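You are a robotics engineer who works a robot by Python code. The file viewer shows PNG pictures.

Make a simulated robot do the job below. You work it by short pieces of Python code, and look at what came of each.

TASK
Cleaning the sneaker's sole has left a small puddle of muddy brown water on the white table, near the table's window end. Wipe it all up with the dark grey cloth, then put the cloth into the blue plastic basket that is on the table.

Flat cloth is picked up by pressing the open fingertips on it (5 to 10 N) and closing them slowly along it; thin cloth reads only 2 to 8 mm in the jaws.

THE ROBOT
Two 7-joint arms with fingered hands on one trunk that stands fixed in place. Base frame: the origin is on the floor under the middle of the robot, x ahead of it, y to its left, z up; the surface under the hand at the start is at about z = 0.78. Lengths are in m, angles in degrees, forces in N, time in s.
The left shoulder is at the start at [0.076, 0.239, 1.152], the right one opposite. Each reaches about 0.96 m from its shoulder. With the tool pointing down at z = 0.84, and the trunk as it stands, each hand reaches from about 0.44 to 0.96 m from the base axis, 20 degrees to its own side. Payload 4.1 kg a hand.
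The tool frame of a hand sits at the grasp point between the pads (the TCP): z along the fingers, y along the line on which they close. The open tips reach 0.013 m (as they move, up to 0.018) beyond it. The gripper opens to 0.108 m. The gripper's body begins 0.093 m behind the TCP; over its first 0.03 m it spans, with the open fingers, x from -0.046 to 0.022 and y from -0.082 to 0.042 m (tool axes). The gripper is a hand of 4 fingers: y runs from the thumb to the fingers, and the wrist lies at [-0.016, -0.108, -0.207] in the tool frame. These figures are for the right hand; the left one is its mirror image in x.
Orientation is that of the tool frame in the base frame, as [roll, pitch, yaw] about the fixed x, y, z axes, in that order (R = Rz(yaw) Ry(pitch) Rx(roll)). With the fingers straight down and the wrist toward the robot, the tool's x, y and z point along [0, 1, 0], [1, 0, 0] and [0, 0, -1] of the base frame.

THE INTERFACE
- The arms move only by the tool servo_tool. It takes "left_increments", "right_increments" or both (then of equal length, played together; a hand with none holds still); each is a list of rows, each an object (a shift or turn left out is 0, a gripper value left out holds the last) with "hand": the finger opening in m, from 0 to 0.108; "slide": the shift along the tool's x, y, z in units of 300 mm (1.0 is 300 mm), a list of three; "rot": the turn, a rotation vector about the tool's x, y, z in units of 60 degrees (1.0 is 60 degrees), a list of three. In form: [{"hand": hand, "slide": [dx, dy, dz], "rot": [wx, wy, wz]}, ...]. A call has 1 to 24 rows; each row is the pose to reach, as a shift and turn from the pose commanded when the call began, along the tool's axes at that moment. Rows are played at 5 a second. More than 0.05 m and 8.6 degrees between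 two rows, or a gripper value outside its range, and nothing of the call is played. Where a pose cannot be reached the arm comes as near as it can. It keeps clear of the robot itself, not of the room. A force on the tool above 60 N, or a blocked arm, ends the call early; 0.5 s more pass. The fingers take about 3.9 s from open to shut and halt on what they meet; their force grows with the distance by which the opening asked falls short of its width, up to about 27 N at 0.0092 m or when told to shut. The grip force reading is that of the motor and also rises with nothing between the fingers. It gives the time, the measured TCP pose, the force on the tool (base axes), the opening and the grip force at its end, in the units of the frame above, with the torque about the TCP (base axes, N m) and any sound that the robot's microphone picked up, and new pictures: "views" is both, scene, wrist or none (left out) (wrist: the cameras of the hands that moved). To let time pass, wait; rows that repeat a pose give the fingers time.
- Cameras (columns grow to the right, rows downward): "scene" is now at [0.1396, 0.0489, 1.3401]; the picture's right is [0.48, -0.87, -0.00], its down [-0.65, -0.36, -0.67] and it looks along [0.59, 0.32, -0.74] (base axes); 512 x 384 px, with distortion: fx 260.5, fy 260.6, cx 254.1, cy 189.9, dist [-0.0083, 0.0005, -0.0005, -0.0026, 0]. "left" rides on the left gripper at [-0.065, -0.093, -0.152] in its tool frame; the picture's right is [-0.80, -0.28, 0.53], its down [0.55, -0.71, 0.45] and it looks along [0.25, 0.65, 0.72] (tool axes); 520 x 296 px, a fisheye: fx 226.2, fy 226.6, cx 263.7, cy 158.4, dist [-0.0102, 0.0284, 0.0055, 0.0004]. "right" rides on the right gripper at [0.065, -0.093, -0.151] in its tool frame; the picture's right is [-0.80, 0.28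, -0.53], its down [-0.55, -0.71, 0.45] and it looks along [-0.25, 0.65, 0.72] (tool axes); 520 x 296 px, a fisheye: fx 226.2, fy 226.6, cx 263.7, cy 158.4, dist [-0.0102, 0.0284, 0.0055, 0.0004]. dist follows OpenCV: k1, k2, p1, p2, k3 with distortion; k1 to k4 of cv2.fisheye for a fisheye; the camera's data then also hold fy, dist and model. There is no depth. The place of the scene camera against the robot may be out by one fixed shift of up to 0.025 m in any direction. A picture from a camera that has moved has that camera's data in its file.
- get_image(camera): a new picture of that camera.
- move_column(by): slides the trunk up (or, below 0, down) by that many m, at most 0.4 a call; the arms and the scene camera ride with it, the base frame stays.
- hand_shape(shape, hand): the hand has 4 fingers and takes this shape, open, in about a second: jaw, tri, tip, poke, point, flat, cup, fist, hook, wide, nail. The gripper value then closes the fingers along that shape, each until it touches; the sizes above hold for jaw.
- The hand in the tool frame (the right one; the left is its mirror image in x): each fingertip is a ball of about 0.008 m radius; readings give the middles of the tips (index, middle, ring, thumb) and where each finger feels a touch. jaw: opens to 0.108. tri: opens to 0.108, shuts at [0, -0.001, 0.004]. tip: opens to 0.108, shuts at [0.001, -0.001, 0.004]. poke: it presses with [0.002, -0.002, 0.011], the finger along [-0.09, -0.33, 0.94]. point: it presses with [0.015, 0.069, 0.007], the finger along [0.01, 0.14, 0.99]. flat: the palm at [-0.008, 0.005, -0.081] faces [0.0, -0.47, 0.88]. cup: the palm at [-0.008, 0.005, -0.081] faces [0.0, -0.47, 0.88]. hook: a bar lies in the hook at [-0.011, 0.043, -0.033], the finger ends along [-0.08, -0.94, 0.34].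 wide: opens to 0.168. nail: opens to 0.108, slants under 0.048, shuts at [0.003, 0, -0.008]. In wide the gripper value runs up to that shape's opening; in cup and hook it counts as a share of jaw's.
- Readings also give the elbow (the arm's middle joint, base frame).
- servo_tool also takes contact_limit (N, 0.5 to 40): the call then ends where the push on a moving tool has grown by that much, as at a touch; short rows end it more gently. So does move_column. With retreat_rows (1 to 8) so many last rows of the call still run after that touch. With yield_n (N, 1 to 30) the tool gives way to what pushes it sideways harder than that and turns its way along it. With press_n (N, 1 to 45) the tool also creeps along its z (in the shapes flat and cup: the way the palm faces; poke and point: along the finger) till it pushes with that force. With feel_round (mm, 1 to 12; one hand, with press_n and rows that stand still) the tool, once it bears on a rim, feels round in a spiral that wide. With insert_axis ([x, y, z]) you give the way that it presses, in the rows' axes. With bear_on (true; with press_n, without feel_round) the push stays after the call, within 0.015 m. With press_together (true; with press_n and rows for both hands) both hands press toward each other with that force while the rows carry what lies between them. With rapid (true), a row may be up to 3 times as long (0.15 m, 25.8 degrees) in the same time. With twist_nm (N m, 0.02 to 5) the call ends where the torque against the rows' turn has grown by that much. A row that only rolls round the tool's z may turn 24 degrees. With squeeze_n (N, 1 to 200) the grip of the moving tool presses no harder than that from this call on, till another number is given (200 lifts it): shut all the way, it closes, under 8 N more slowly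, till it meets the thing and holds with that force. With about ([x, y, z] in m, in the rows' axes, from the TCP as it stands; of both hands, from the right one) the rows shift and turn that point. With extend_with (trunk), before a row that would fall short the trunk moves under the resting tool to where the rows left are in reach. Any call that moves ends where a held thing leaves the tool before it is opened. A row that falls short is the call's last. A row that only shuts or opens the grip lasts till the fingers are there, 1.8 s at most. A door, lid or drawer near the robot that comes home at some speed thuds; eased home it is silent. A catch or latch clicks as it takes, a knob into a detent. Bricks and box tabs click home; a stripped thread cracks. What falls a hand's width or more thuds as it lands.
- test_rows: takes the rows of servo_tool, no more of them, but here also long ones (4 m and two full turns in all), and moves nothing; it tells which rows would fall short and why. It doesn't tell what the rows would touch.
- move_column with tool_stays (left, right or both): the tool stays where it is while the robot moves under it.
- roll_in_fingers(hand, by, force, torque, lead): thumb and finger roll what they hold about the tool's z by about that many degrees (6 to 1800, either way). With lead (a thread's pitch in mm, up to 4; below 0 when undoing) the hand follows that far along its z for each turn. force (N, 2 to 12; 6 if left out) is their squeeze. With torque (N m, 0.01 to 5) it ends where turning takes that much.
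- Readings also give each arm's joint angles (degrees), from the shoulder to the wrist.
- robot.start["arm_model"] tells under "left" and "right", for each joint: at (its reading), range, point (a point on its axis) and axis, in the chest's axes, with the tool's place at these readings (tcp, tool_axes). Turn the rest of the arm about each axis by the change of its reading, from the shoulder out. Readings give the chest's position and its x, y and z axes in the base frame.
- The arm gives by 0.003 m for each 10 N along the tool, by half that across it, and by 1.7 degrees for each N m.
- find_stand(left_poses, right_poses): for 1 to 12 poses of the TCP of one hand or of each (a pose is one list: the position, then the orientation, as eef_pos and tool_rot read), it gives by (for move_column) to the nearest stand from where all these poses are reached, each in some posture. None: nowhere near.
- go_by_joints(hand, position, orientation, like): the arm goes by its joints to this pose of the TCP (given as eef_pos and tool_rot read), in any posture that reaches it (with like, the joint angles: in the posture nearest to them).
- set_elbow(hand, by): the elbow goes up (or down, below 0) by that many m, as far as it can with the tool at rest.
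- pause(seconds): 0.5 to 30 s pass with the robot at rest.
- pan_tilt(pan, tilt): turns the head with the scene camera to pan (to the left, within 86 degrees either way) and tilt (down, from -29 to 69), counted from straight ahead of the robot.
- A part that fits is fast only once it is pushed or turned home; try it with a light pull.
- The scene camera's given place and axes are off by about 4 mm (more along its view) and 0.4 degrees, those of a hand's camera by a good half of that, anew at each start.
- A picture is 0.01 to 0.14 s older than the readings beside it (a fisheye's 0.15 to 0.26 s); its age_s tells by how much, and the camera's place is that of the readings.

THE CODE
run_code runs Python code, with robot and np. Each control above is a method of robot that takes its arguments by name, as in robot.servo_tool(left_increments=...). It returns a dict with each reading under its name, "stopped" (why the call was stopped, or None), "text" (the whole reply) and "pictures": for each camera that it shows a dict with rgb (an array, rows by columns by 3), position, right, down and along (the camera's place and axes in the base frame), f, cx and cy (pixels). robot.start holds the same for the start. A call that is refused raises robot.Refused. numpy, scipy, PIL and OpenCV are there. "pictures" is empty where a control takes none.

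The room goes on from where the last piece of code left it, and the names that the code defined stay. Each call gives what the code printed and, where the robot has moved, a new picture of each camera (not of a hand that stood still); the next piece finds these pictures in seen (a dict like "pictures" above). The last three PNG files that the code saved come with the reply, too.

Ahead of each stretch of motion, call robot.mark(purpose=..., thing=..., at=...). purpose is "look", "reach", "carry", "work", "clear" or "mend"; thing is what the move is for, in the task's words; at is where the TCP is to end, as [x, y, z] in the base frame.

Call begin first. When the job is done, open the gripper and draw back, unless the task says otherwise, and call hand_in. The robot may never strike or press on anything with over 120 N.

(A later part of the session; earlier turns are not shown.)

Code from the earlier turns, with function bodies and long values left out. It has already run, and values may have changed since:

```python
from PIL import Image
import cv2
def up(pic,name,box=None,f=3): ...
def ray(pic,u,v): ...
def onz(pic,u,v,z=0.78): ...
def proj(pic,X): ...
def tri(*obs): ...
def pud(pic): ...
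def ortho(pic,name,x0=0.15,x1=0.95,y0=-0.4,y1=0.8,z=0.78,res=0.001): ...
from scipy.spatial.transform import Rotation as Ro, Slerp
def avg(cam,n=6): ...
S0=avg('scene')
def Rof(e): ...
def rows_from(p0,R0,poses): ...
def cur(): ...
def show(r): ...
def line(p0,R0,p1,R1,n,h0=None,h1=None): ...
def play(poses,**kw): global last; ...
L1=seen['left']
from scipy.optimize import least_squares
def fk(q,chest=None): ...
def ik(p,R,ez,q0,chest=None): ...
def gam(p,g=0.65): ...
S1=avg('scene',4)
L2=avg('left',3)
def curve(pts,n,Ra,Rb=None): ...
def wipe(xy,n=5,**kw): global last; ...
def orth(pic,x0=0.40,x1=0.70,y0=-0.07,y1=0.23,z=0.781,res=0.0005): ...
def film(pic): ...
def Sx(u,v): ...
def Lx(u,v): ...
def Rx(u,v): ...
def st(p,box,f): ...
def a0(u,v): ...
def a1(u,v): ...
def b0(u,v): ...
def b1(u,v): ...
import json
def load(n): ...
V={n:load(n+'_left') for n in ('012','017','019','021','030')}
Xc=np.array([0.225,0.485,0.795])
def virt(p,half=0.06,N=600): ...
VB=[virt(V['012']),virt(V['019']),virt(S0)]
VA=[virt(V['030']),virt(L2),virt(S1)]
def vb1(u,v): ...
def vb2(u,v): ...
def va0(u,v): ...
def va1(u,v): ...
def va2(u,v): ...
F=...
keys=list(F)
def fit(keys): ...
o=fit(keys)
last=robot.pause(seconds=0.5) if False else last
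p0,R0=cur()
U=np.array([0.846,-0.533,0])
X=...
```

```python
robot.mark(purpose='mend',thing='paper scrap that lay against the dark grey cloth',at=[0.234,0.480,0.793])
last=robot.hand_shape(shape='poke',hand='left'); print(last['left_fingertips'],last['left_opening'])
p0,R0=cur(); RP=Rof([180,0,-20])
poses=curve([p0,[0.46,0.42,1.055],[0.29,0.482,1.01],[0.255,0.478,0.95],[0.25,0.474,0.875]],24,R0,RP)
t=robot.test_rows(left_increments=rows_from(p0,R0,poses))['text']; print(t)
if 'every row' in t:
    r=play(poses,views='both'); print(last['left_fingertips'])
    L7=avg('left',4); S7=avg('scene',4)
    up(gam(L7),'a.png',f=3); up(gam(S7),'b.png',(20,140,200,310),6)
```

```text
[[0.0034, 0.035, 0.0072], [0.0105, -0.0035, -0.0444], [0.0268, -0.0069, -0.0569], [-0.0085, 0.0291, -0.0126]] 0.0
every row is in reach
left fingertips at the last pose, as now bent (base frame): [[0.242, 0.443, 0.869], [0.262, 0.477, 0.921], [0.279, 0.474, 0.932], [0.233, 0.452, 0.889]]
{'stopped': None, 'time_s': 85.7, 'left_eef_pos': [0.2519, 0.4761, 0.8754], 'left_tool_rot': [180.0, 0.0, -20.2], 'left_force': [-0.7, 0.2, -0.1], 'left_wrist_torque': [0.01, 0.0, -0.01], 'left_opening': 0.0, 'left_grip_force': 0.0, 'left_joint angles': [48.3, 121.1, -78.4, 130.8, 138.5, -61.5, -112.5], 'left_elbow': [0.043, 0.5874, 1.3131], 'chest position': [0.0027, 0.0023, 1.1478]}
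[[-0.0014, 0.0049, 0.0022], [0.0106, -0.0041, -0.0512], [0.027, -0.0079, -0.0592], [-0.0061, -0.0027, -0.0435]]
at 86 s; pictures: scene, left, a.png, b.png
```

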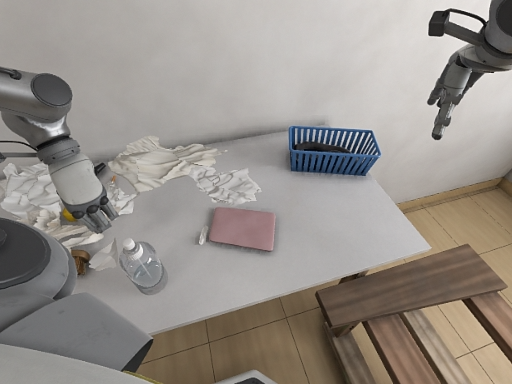

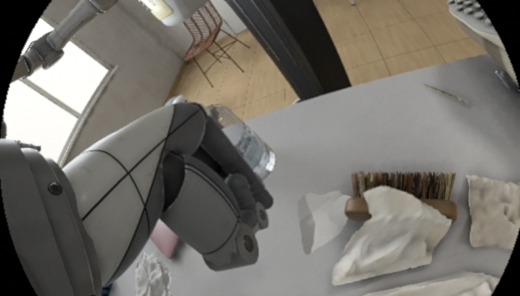

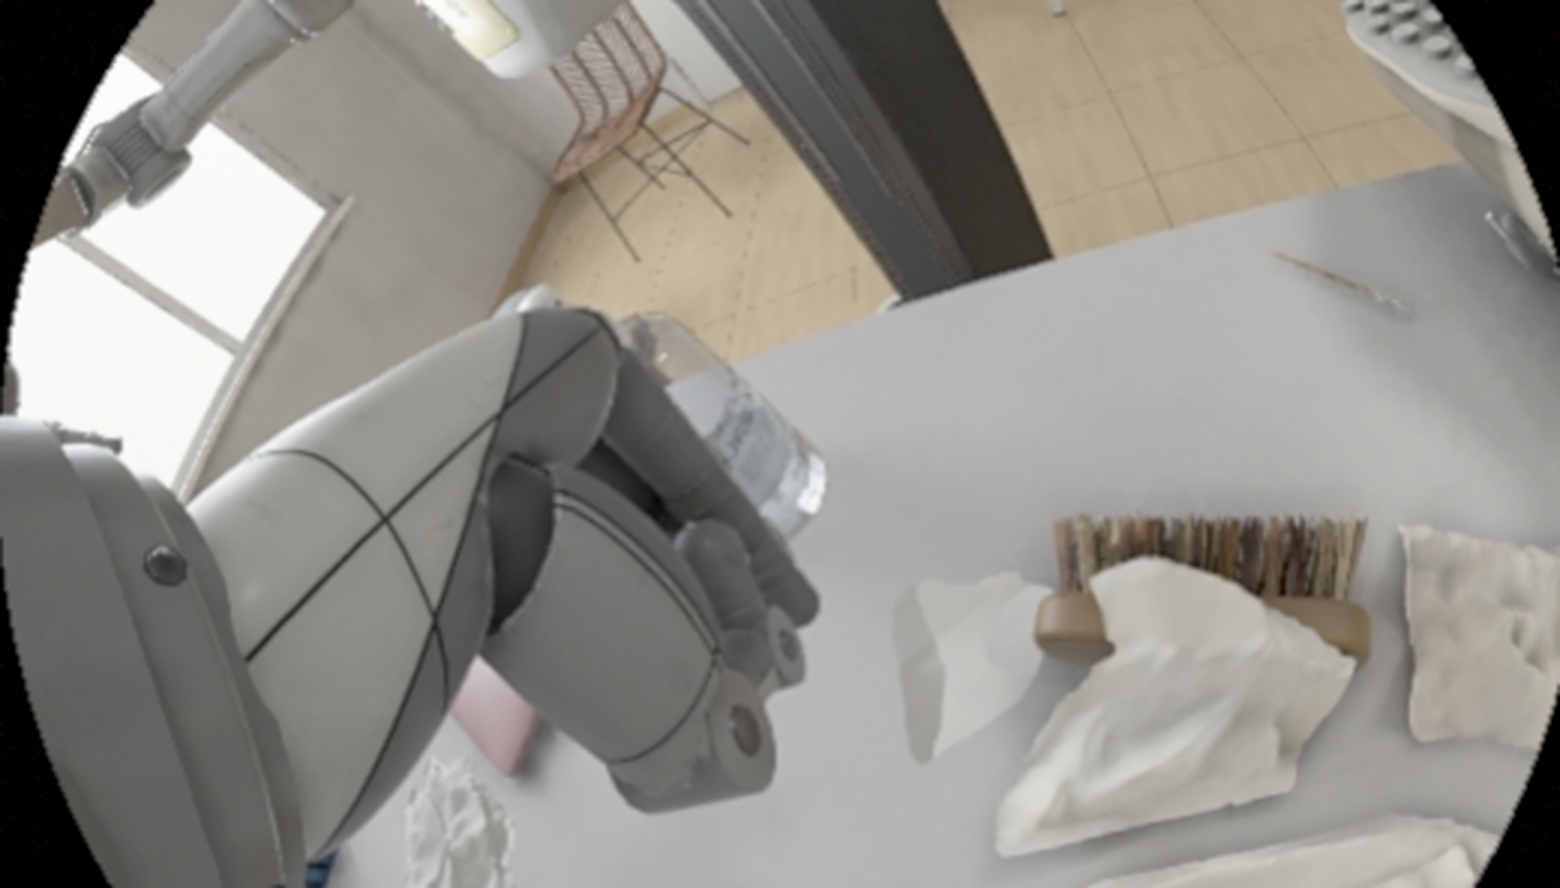

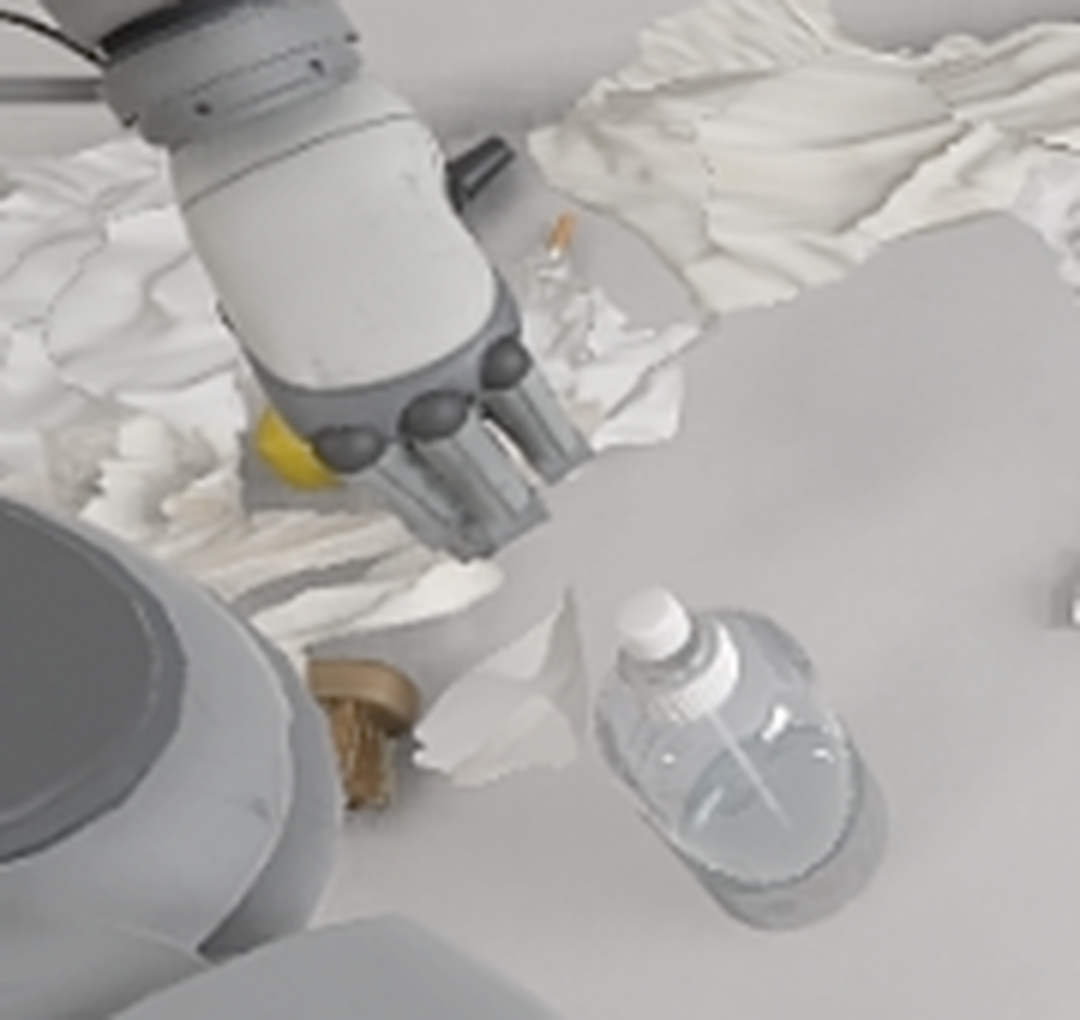

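```python
def virt(p,half=0.06,N=800,lo=60,hi=190):
    al=Xc-p['position']; D=np.linalg.norm(al); al/=D
    rt=np.array([0,-1.,0]); rt-=al*(rt@al); rt/=np.linalg.norm(rt); dn=np.cross(al,rt)
    f=N/2/half*D; u,v=np.meshgrid(np.arange(N),np.arange(N))
    d=al+((u-N/2)/f)[...,None]*rt+((v-N/2)/f)[...,None]*dn
    uv=proj(p,p['position']+d.reshape(-1,3)).reshape(N,N,2).astype(np.float32)
    im=cv2.remap(p['rgb'].astype(np.float32),uv[...,0],uv[...,1],cv2.INTER_CUBIC)
    im=(np.clip((im-lo)/(hi-lo),0,1)*255).astype(np.uint8)
    return dict(rgb=im,position=p['position'],right=rt,down=dn,along=al,f=f,fy=f,cx=N/2,cy=N/2,dist=np.zeros(5),model='radial')
W7=virt(L7);W2=virt(L2)
Image.fromarray(np.hstack([W7['rgb'],W2['rgb']])).save('a.png')
```

```text
at 86 s; pictures: a.png
```

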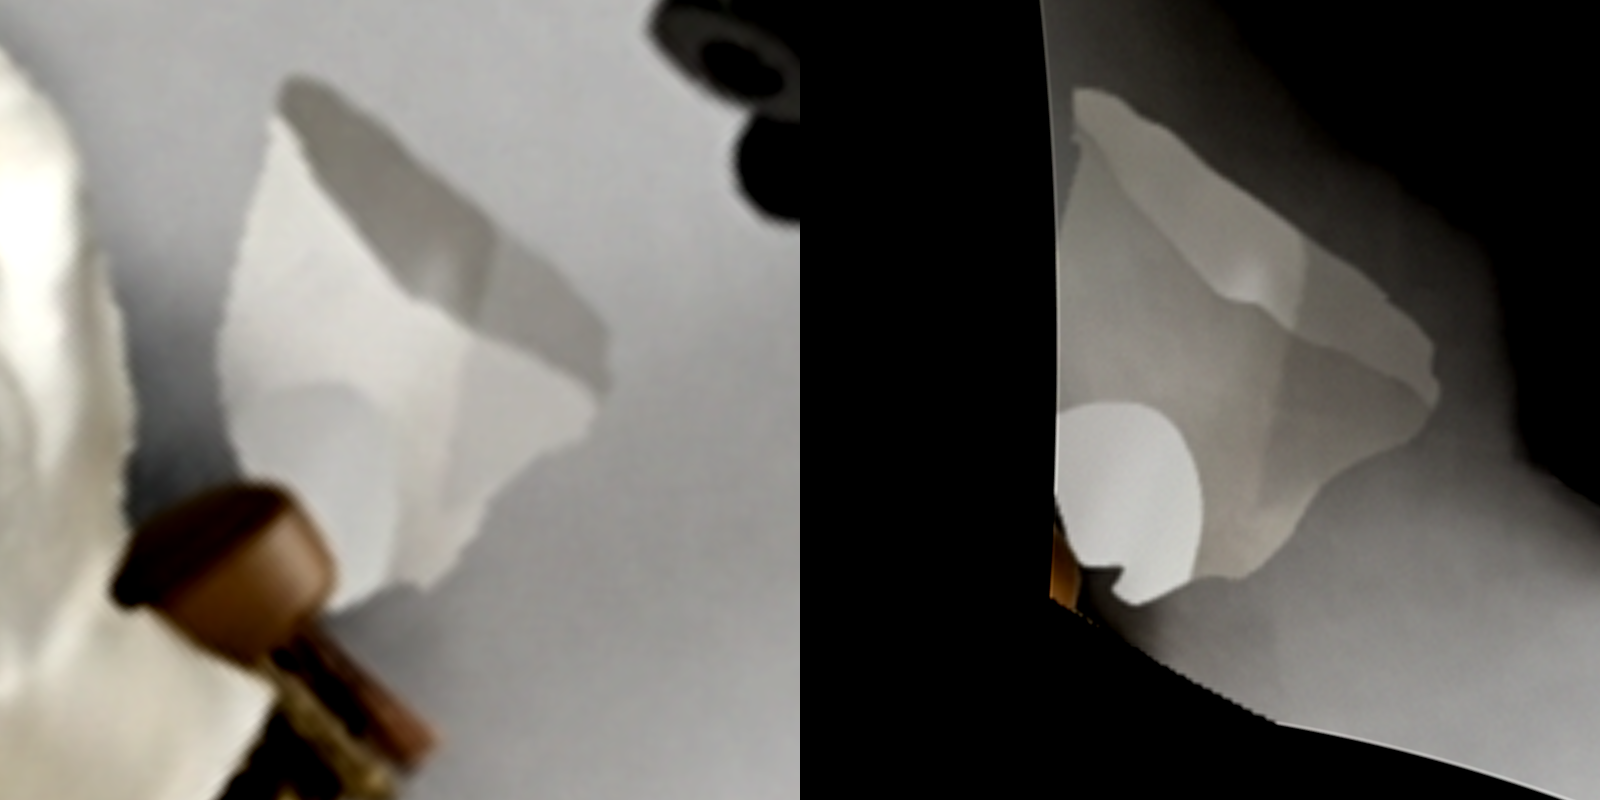

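```python
for n,(a,b) in {'edge':((500,232),(1305,232)),'crease':((472,330),(1293,330)),'crease2':((415,298),(1230,298)),'tip':((285,78),(1075,90)),'right':((612,385),(1440,388)),'right2':((608,330),(1433,347)),'corner':((425,590),(1243,578)),'ntip':((335,612),(1137,604))}.items():
    X,e=tri((W7,*a),(W2,b[0]-800,b[1])); print(n,X,e,'u',round((X-Xc)@U,4))
p0,R0=cur(); tipc=p0+R0.apply(last['left_fingertips'][0]); print(tipc,proj(L7,tipc)*3)
```

```text
edge [0.2501 0.4707 0.8003] [0.0002, 0.0002] u 0.0289
crease [0.2356 0.4708 0.7909] [0.0004, 0.0004] u 0.0165
crease2 [0.2404 0.4805 0.7909] [0.0004, 0.0004] u 0.0154
tip [0.2706 0.5033 0.7961] [0.0012, 0.0012] u 0.0288
right [0.2272 0.4491 0.7965] [0.0002, 0.0002] u 0.021
right2 [0.2348 0.4527 0.8024] [0.001, 0.001] u 0.0255
corner [0.1952 0.4777 0.7883] [0.0005, 0.0005] u -0.0213
ntip [0.1931 0.4948 0.7938] [0.0006, 0.0006] u -0.0322
[0.24889415 0.4719848  0.8732    ] [[800.57705905 601.4076517 ]]
at 86 s; pictures: none, as the robot has not moved
```

```python
p0,R0=cur()
zs=[0.868,0.857,0.846,0.835,0.825,0.817,0.812,0.809,0.806,0.803,0.801,0.799,0.797,0.795,0.793,0.791,0.789]
poses=[(np.array([p0[0],p0[1],z])+U*0.002*np.clip((0.811-z)/0.012,0,1),R0) for z in zs]
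r=play(poses,contact_limit=2,views='both'); print(last['left_fingertips'])
L8=avg('left',3); S8=avg('scene',3)
up(gam(L8),'a.png',(220,110,440,296),6); up(gam(S8),'b.png',(50,190,170,300),9)
```

```text
{'stopped': "stopped in row 17 (left hand): the force on the tool changed by as much as was asked; the commanded pose now lies on the row's line, as far along as the tool got", 'time_s': 91.0, 'left_eef_pos': [0.2534, 0.4752, 0.7932], 'left_tool_rot': [-179.9, 0.0, -20.2], 'left_force': [-0.2, -0.6, 3.6], 'left_wrist_torque': [-0.01, 0.03, 0.03], 'left_opening': 0.0, 'left_grip_force': 0.0, 'left_joint angles': [42.2, 111.2, -83.1, 126.9, 132.2, -51.5, -114.2], 'left_elbow': [0.0889, 0.6045, 1.2686], 'chest position': [0.0025, 0.0018, 1.1478]}
[[-0.0021, 0.0008, 0.0035], [0.0106, -0.0041, -0.0512], [0.027, -0.0079, -0.0592], [-0.0061, -0.0027, -0.0435]]
at 91 s; pictures: scene, left, a.png, b.png
```

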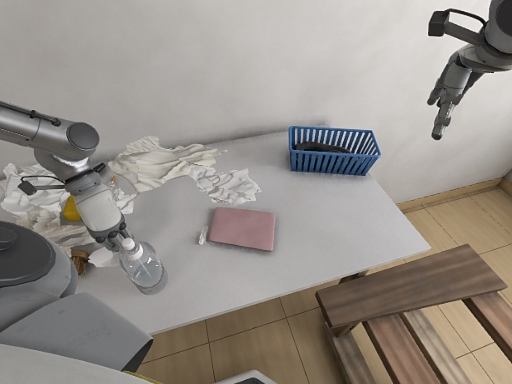

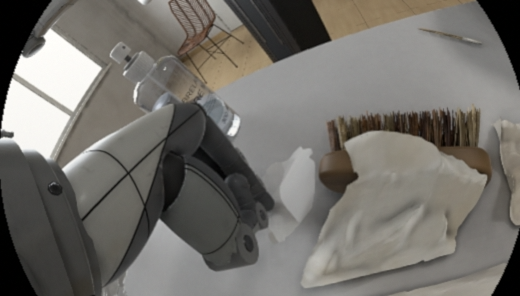

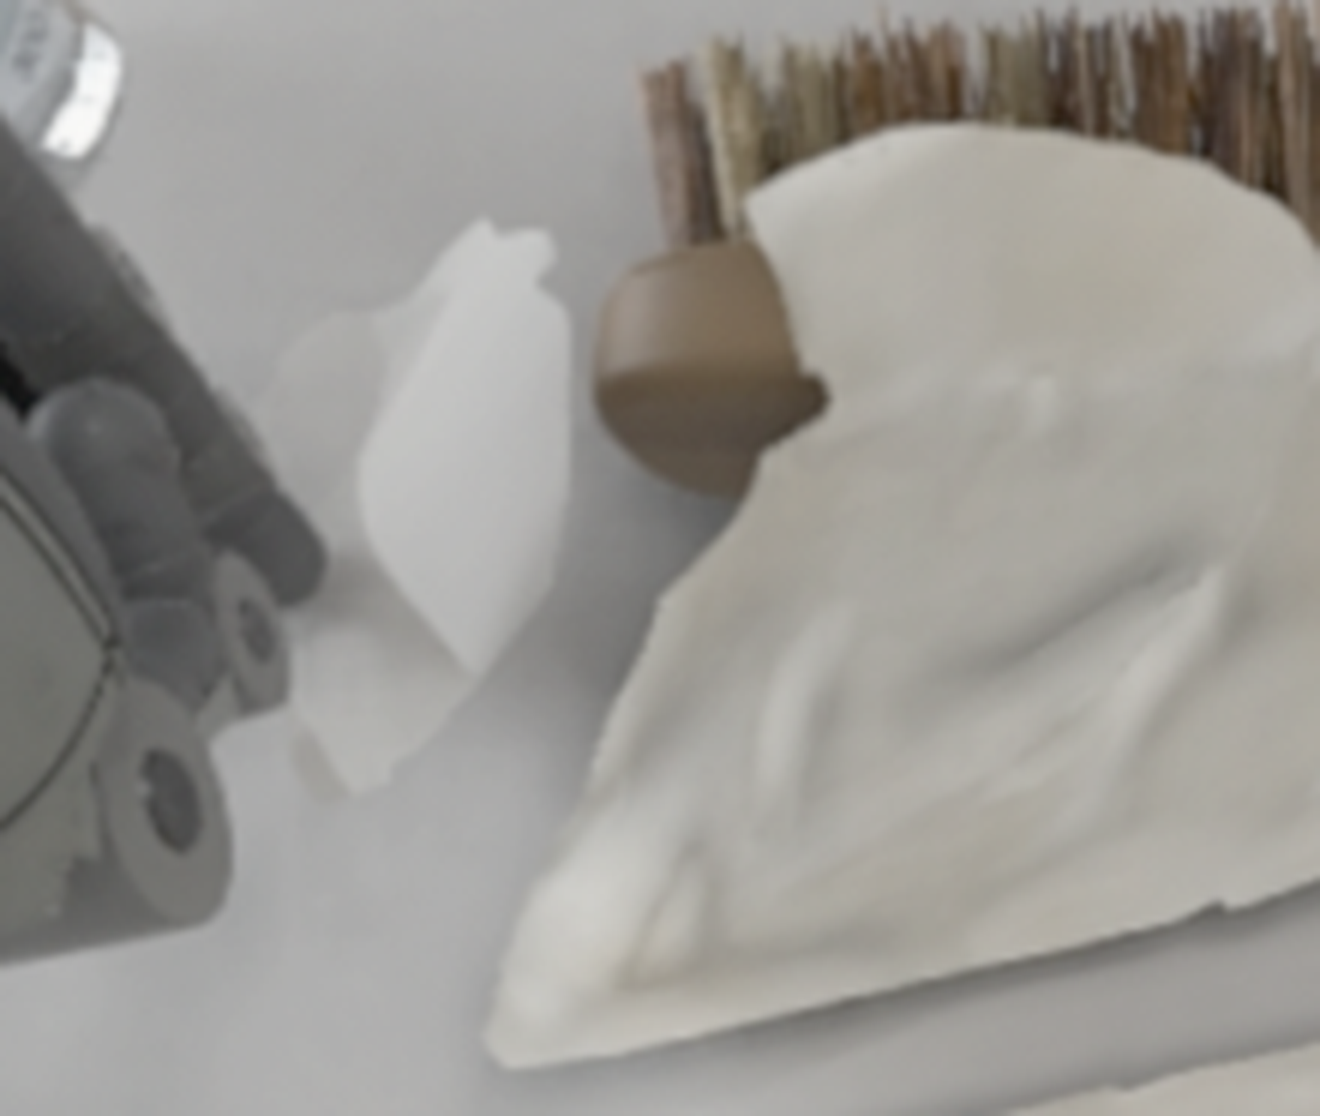

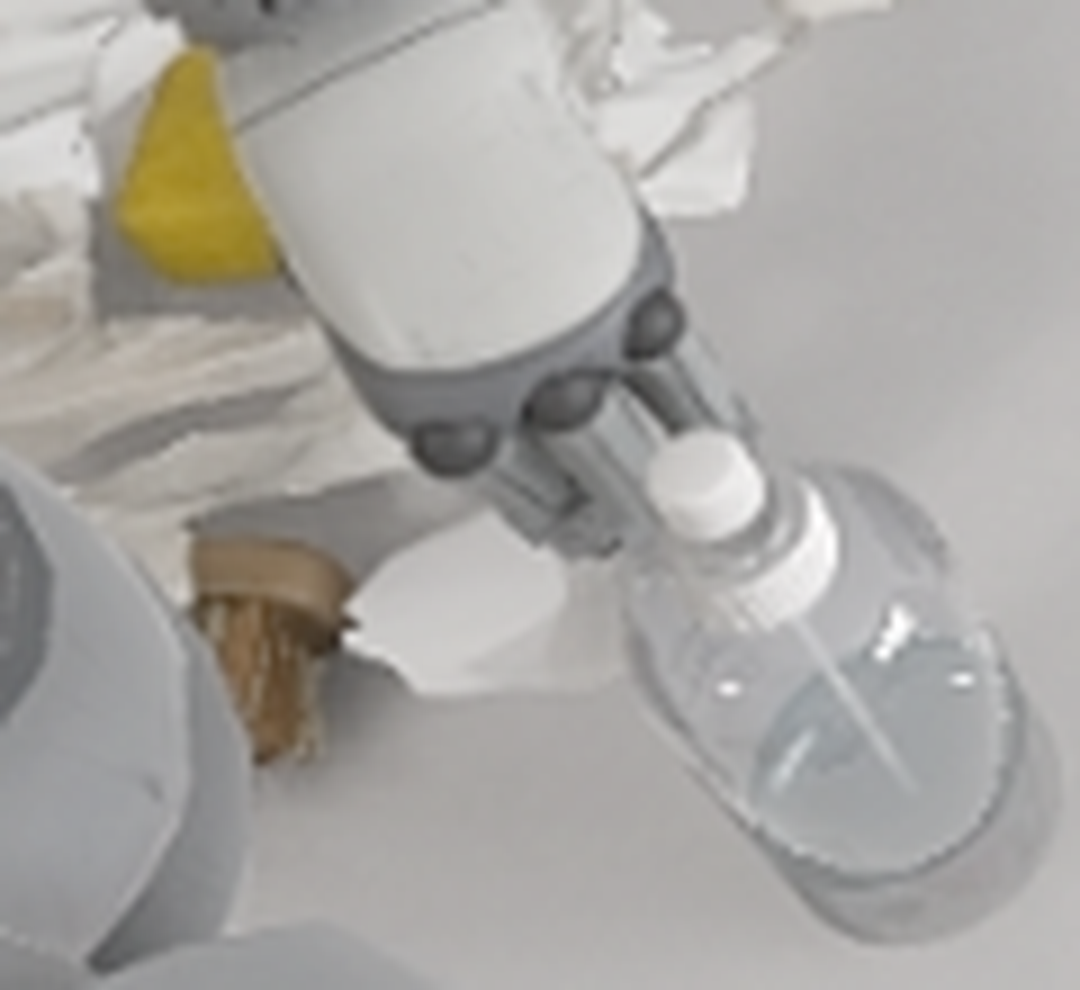

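```python
def l8(u,v): return (L8,220+u/6-.5,110+v/6-.5)
def s8(u,v): return (S8,50+u/9-.5,190+v/9-.5)
Xb=dict(zip(keys,o.x[6:].reshape(-1,3)))
for n,obs in {'notch':[l8(538,284),s8(362,625)],'ntip':[l8(548,232),s8(343,642)],'corner':[l8(484,220),s8(415,692)],'concave':[l8(405,303),s8(530,690)]}.items():
    X,e=tri(*obs); print(n,X,e,'to old',(Xb[n]-X).round(4))
print('tip',onz(*l8(325,803),z=0.785).round(4),Xb['tip'].round(4))
print('brush end',tri(l8(595,370),s8(352,585)), tri(l8(595,370),(L7,1036/3,630/3)))
```

```text
notch [0.2027 0.493  0.8141] [0.0021, 0.0021] to old [-0.0046  0.0095  0.0008]
ntip [0.1973 0.4911 0.8165] [0.0022, 0.0022] to old [-0.0047  0.0095  0.0005]
corner [0.1983 0.4738 0.8058] [0.0024, 0.0024] to old [-0.0102  0.0135 -0.0006]
concave [0.2132 0.461  0.7916] [0.0015, 0.0015] to old [-0.0122  0.0116  0.0023]
tip [0.2727 0.5016 0.785 ] [0.2624 0.5062 0.7843]
brush end (array([0.2078, 0.5057, 0.8129]), [0.001, 0.001]) (array([0.2105, 0.5127, 0.8249]), [0.0001, 0.0001])
at 91 s; pictures: none, as the robot has not moved
```

```python
p0,R0=cur(); d=np.array([-0.0095,0.011,0])
rows=[{'slide':(R0.inv().apply(d*k)/0.3).tolist()} for k in np.linspace(1/8,1,8)]
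last=robot.servo_tool(left_increments=rows,views='both'); show(last); print(last['left_fingertips'])
L8=avg('left',3); S8=avg('scene',3)
up(gam(L8),'a.png',(220,110,440,296),6); up(gam(S8),'b.png',(50,190,170,300),9); up(gam(S0),'c.png',(50,190,170,300),9)
```

```text
{'stopped': None, 'time_s': 93.0, 'left_eef_pos': [0.2441, 0.486, 0.792], 'left_tool_rot': [180.0, -0.1, -20.2], 'left_force': [0.2, -0.6, 3.1], 'left_wrist_torque': [-0.02, -0.01, -0.01], 'left_opening': 0.0, 'left_grip_force': 0.1, 'left_joint angles': [41.4, 112.4, -83.8, 126.1, 133.3, -51.8, -117.2], 'left_elbow': [0.084, 0.603, 1.273], 'chest position': [0.0027, 0.0018, 1.1478]}
[[-0.002, 0.0013, 0.0046], [0.0106, -0.0041, -0.0512], [0.027, -0.0079, -0.0592], [-0.0061, -0.0027, -0.0435]]
at 93 s; pictures: scene, left, a.png, b.png, c.png
```

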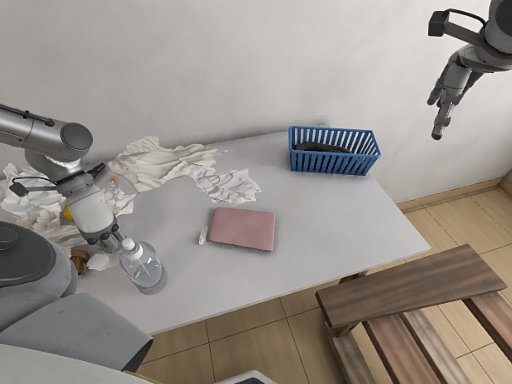

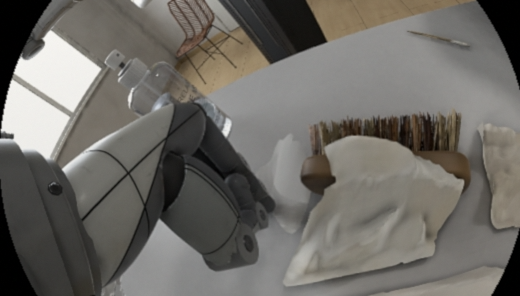

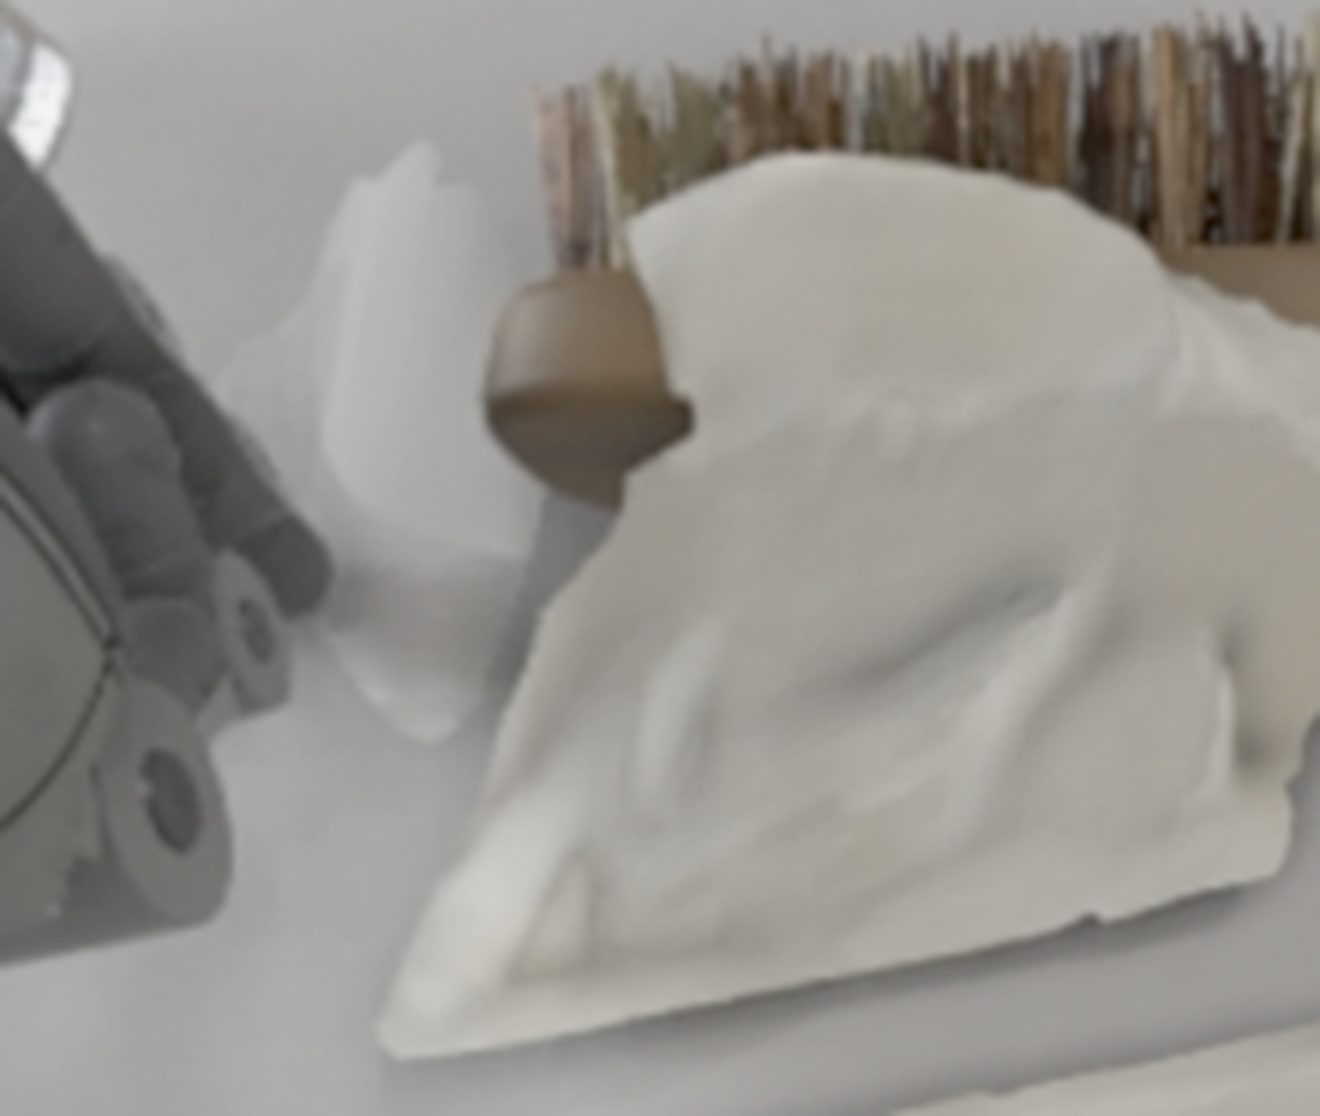

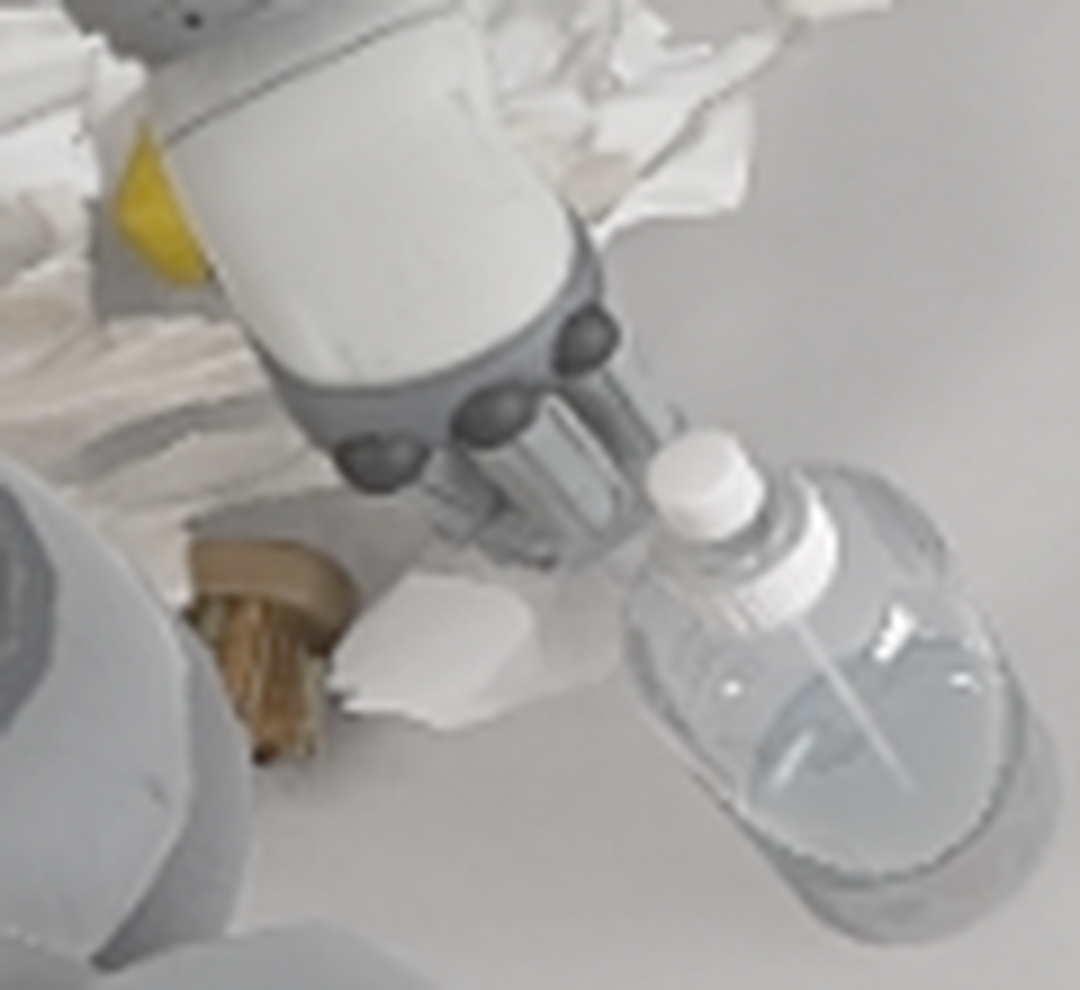

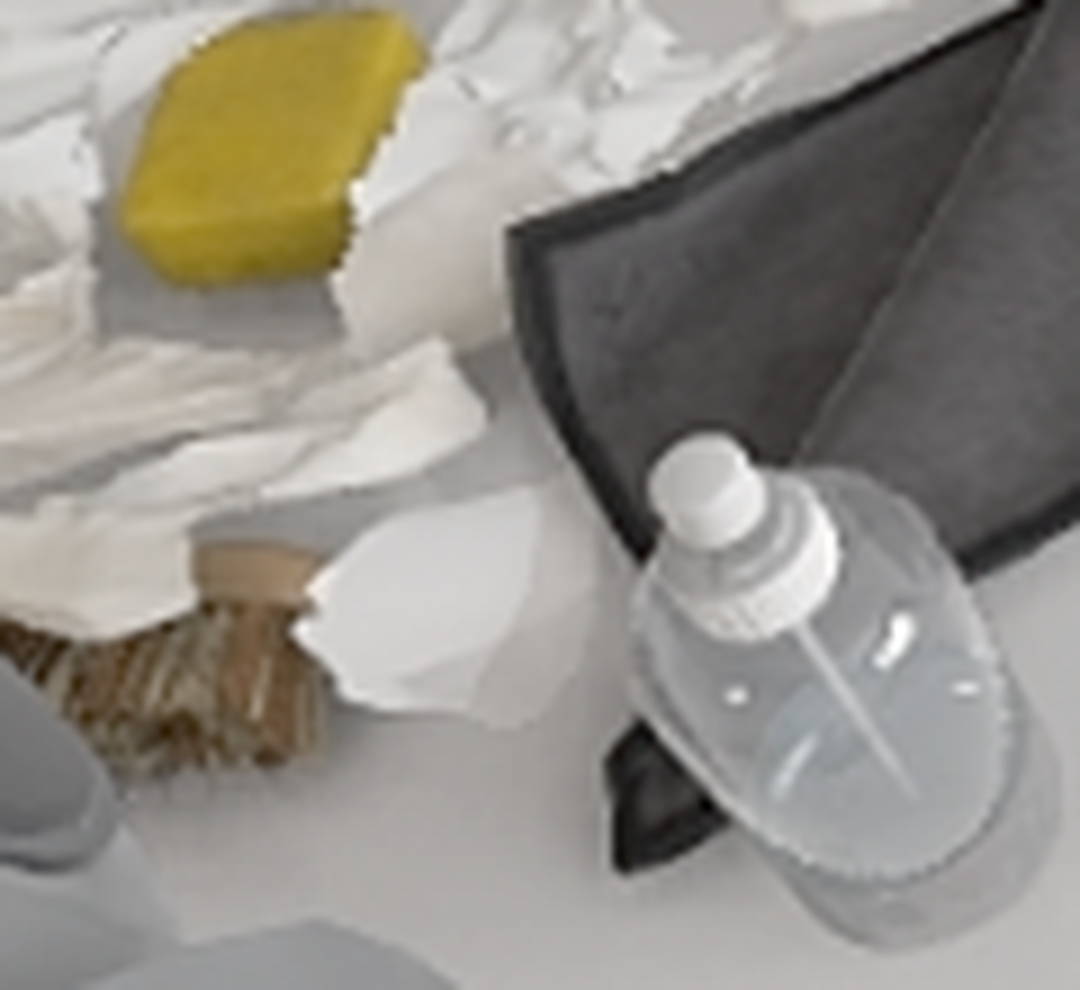

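```python
W8=virt(L8,lo=60,hi=180);WS=virt(S8,lo=60,hi=190)
Image.fromarray(np.hstack([W8['rgb'],WS['rgb']])).save('a.png')
for n,obs in {'notch':[l8(437,182),s8(352,695)],'ntip':[l8(428,140),s8(343,708)],'corner':[l8(355,180),s8(438,728)],'concave':[l8(290,320),s8(535,695)]}.items():
    X,e=tri(*obs); print(n,X,e,'to old',(Xb[n]-X).round(4))
print('tip',onz(*l8(432,742),z=0.785).round(4),Xb['tip'].round(4))
p0,R0=cur(); print(p0+R0.apply(last['left_fingertips'][0])); print(last['text'])
```

```text
notch [0.1891 0.481  0.8127] [0.0015, 0.0015] to old [0.009  0.0215 0.0022]
ntip [0.1856 0.4776 0.8156] [0.0016, 0.0016] to old [0.007  0.023  0.0014]
corner [0.1941 0.4621 0.8051] [0.0015, 0.0015] to old [-0.006   0.0252  0.0001]
concave [0.2141 0.4585 0.7922] [0.0026, 0.0026] to old [-0.0131  0.0141  0.0017]
tip [0.2457 0.5185 0.785 ] [0.2624 0.5062 0.7843]
[0.24178166 0.48546778 0.78739652]
time_s: 93.0
left_eef_pos: [0.2441, 0.486, 0.792]
left_tool_rot: [180.0, -0.1, -20.2]
left_force: [0.2, -0.6, 3.1]
left_wrist_torque: [-0.02, -0.01, -0.01]
left_opening: 0.0
left_grip_force: 0.1
left_shape: poke
left_fingertips: [[-0.002, 0.0013, 0.0046], [0.0106, -0.0041, -0.0512], [0.027, -0.0079, -0.0592], [-0.0061, -0.0027, -0.0435]]
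left_touch: [[-0.0054, 0.0054, 0.0119], -, -, -]
left_joint angles: [41.4, 112.4, -83.8, 126.1, 133.3, -51.8, -117.2]
left_elbow: [0.084, 0.603, 1.273]
right_eef_pos: [0.6714, -0.0402, 1.0682]
right_tool_rot: [-179.9, 0.1, 90.1]
right_force: [0.1, 0.7, 0.4]
right_wrist_torque: [0.03, -0.04, 0.02]
right_opening: 0.1079
right_grip_force: 0.1
right_shape: jaw
right_fingertips: [[0.0095, 0.0616, 0.0041], [-0.0101, 0.0624, 0.0038], [-0.0277, 0.0614, -0.0001], [-0.0077, -0.0609, 0.0024]]
right_joint angles: [92.4, 44.5, -64.2, 89.3, -113.5, 85.0, -116.5]
right_elbow: [0.4438, -0.368, 1.2421]
left joints allow a turn about the tool's z of: [90.0, -110.0]
trunk travel left (down, up): [-0.656, 0.284]
chest position: [0.0027, 0.0018, 1.1478]
chest axes: [[1.0, -0.0001, -0.0033], [0.0001, 1.0, -0.0013], [0.0033, 0.0013, 1.0]]
head pan, tilt: [29.0, 47.7]
at 93 s; pictures: a.png
```

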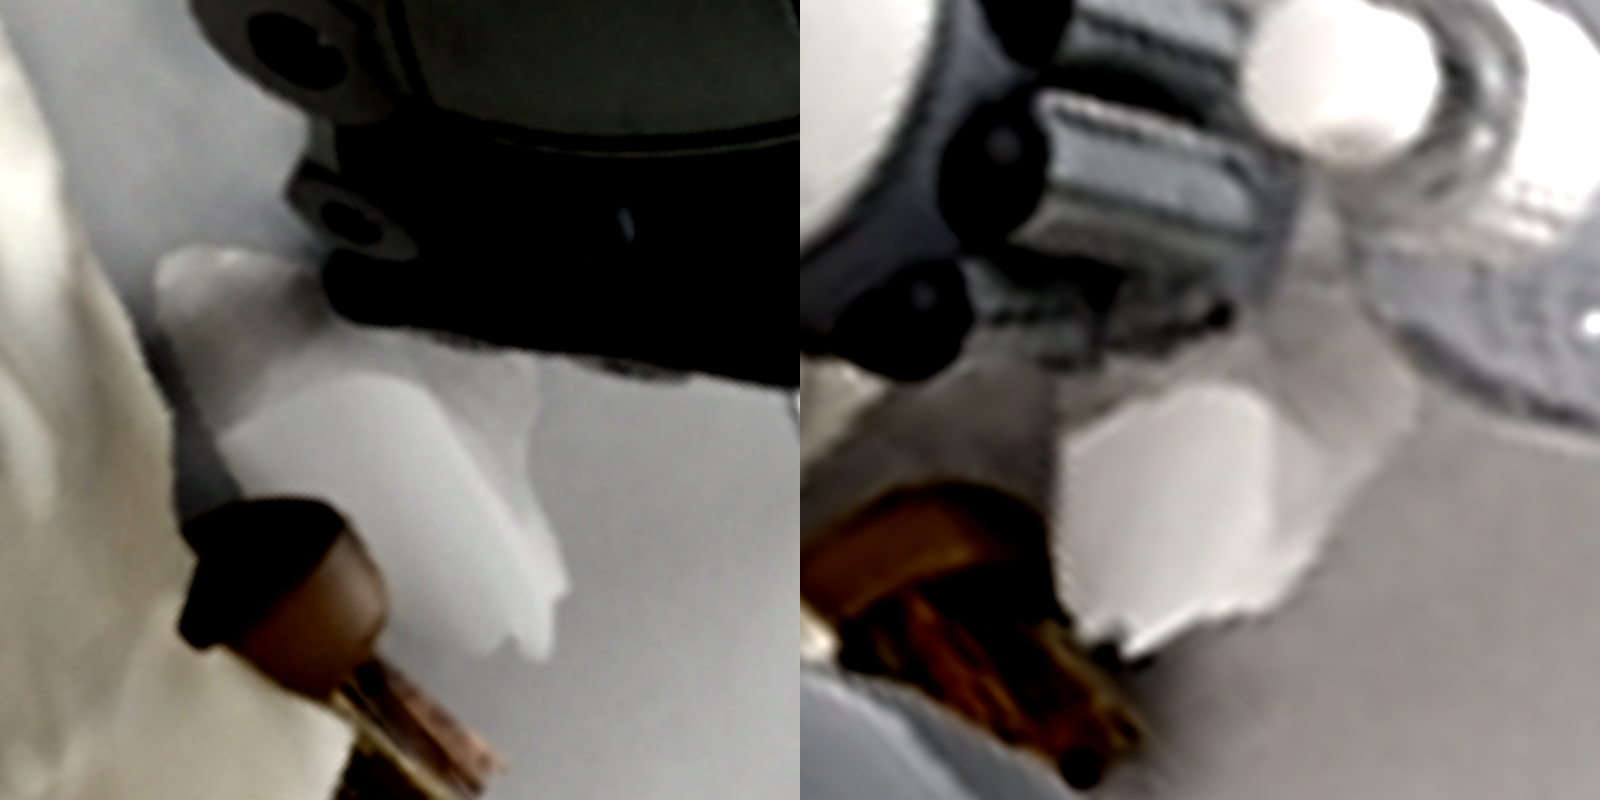

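```python
p0,R0=cur(); d=np.array([0.011,-0.009,0])
rows=[{'slide':(R0.inv().apply(d*min(1,k*1.5))/0.3).tolist(),'rot':[0,0,25*k/60]} for k in np.linspace(1/12,1,12)]
print(robot.test_rows(left_increments=rows)['text'])
last=robot.servo_tool(left_increments=rows,about=[-0.003,0.003,0.012],views='both'); show(last); print(last['left_fingertips'],last.get('left_touch'))
L8=avg('left',3); S8=avg('scene',3)
W8=virt(L8,lo=60,hi=180);WS=virt(S8,lo=60,hi=190)
Image.fromarray(np.hstack([W8['rgb'],WS['rgb']])).save('c.png')
up(gam(L8),'a.png',(220,110,440,296),6); up(gam(S8),'b.png',(50,190,170,300),9)
```

```text
every row is in reach
left fingertips at the last pose, as now bent (base frame): [[0.252, 0.479, 0.787], [0.264, 0.473, 0.842], [0.279, 0.464, 0.85], [0.252, 0.484, 0.835]]
{'stopped': None, 'time_s': 95.7, 'left_eef_pos': [0.2546, 0.4766, 0.7919], 'left_tool_rot': [179.9, 0.2, -44.8], 'left_force': [-0.4, 1.3, 4.0], 'left_wrist_torque': [0.02, 0.02, -0.02], 'left_opening': 0.0, 'left_grip_force': 0.0, 'left_joint angles': [43.0, 106.8, -80.2, 128.4, 121.5, -64.0, -121.5], 'left_elbow': [0.1107, 0.6095, 1.2454], 'chest position': [0.0027, 0.002, 1.1478]}
[[-0.0024, -0.0006, 0.0032], [0.0106, -0.0041, -0.0512], [0.027, -0.0079, -0.0592], [-0.0061, -0.0027, -0.0435]] [[-0.0048, 0.0039, 0.0121], None, None, None]
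at 96 s; pictures: scene, left, c.png, a.png, b.png
```

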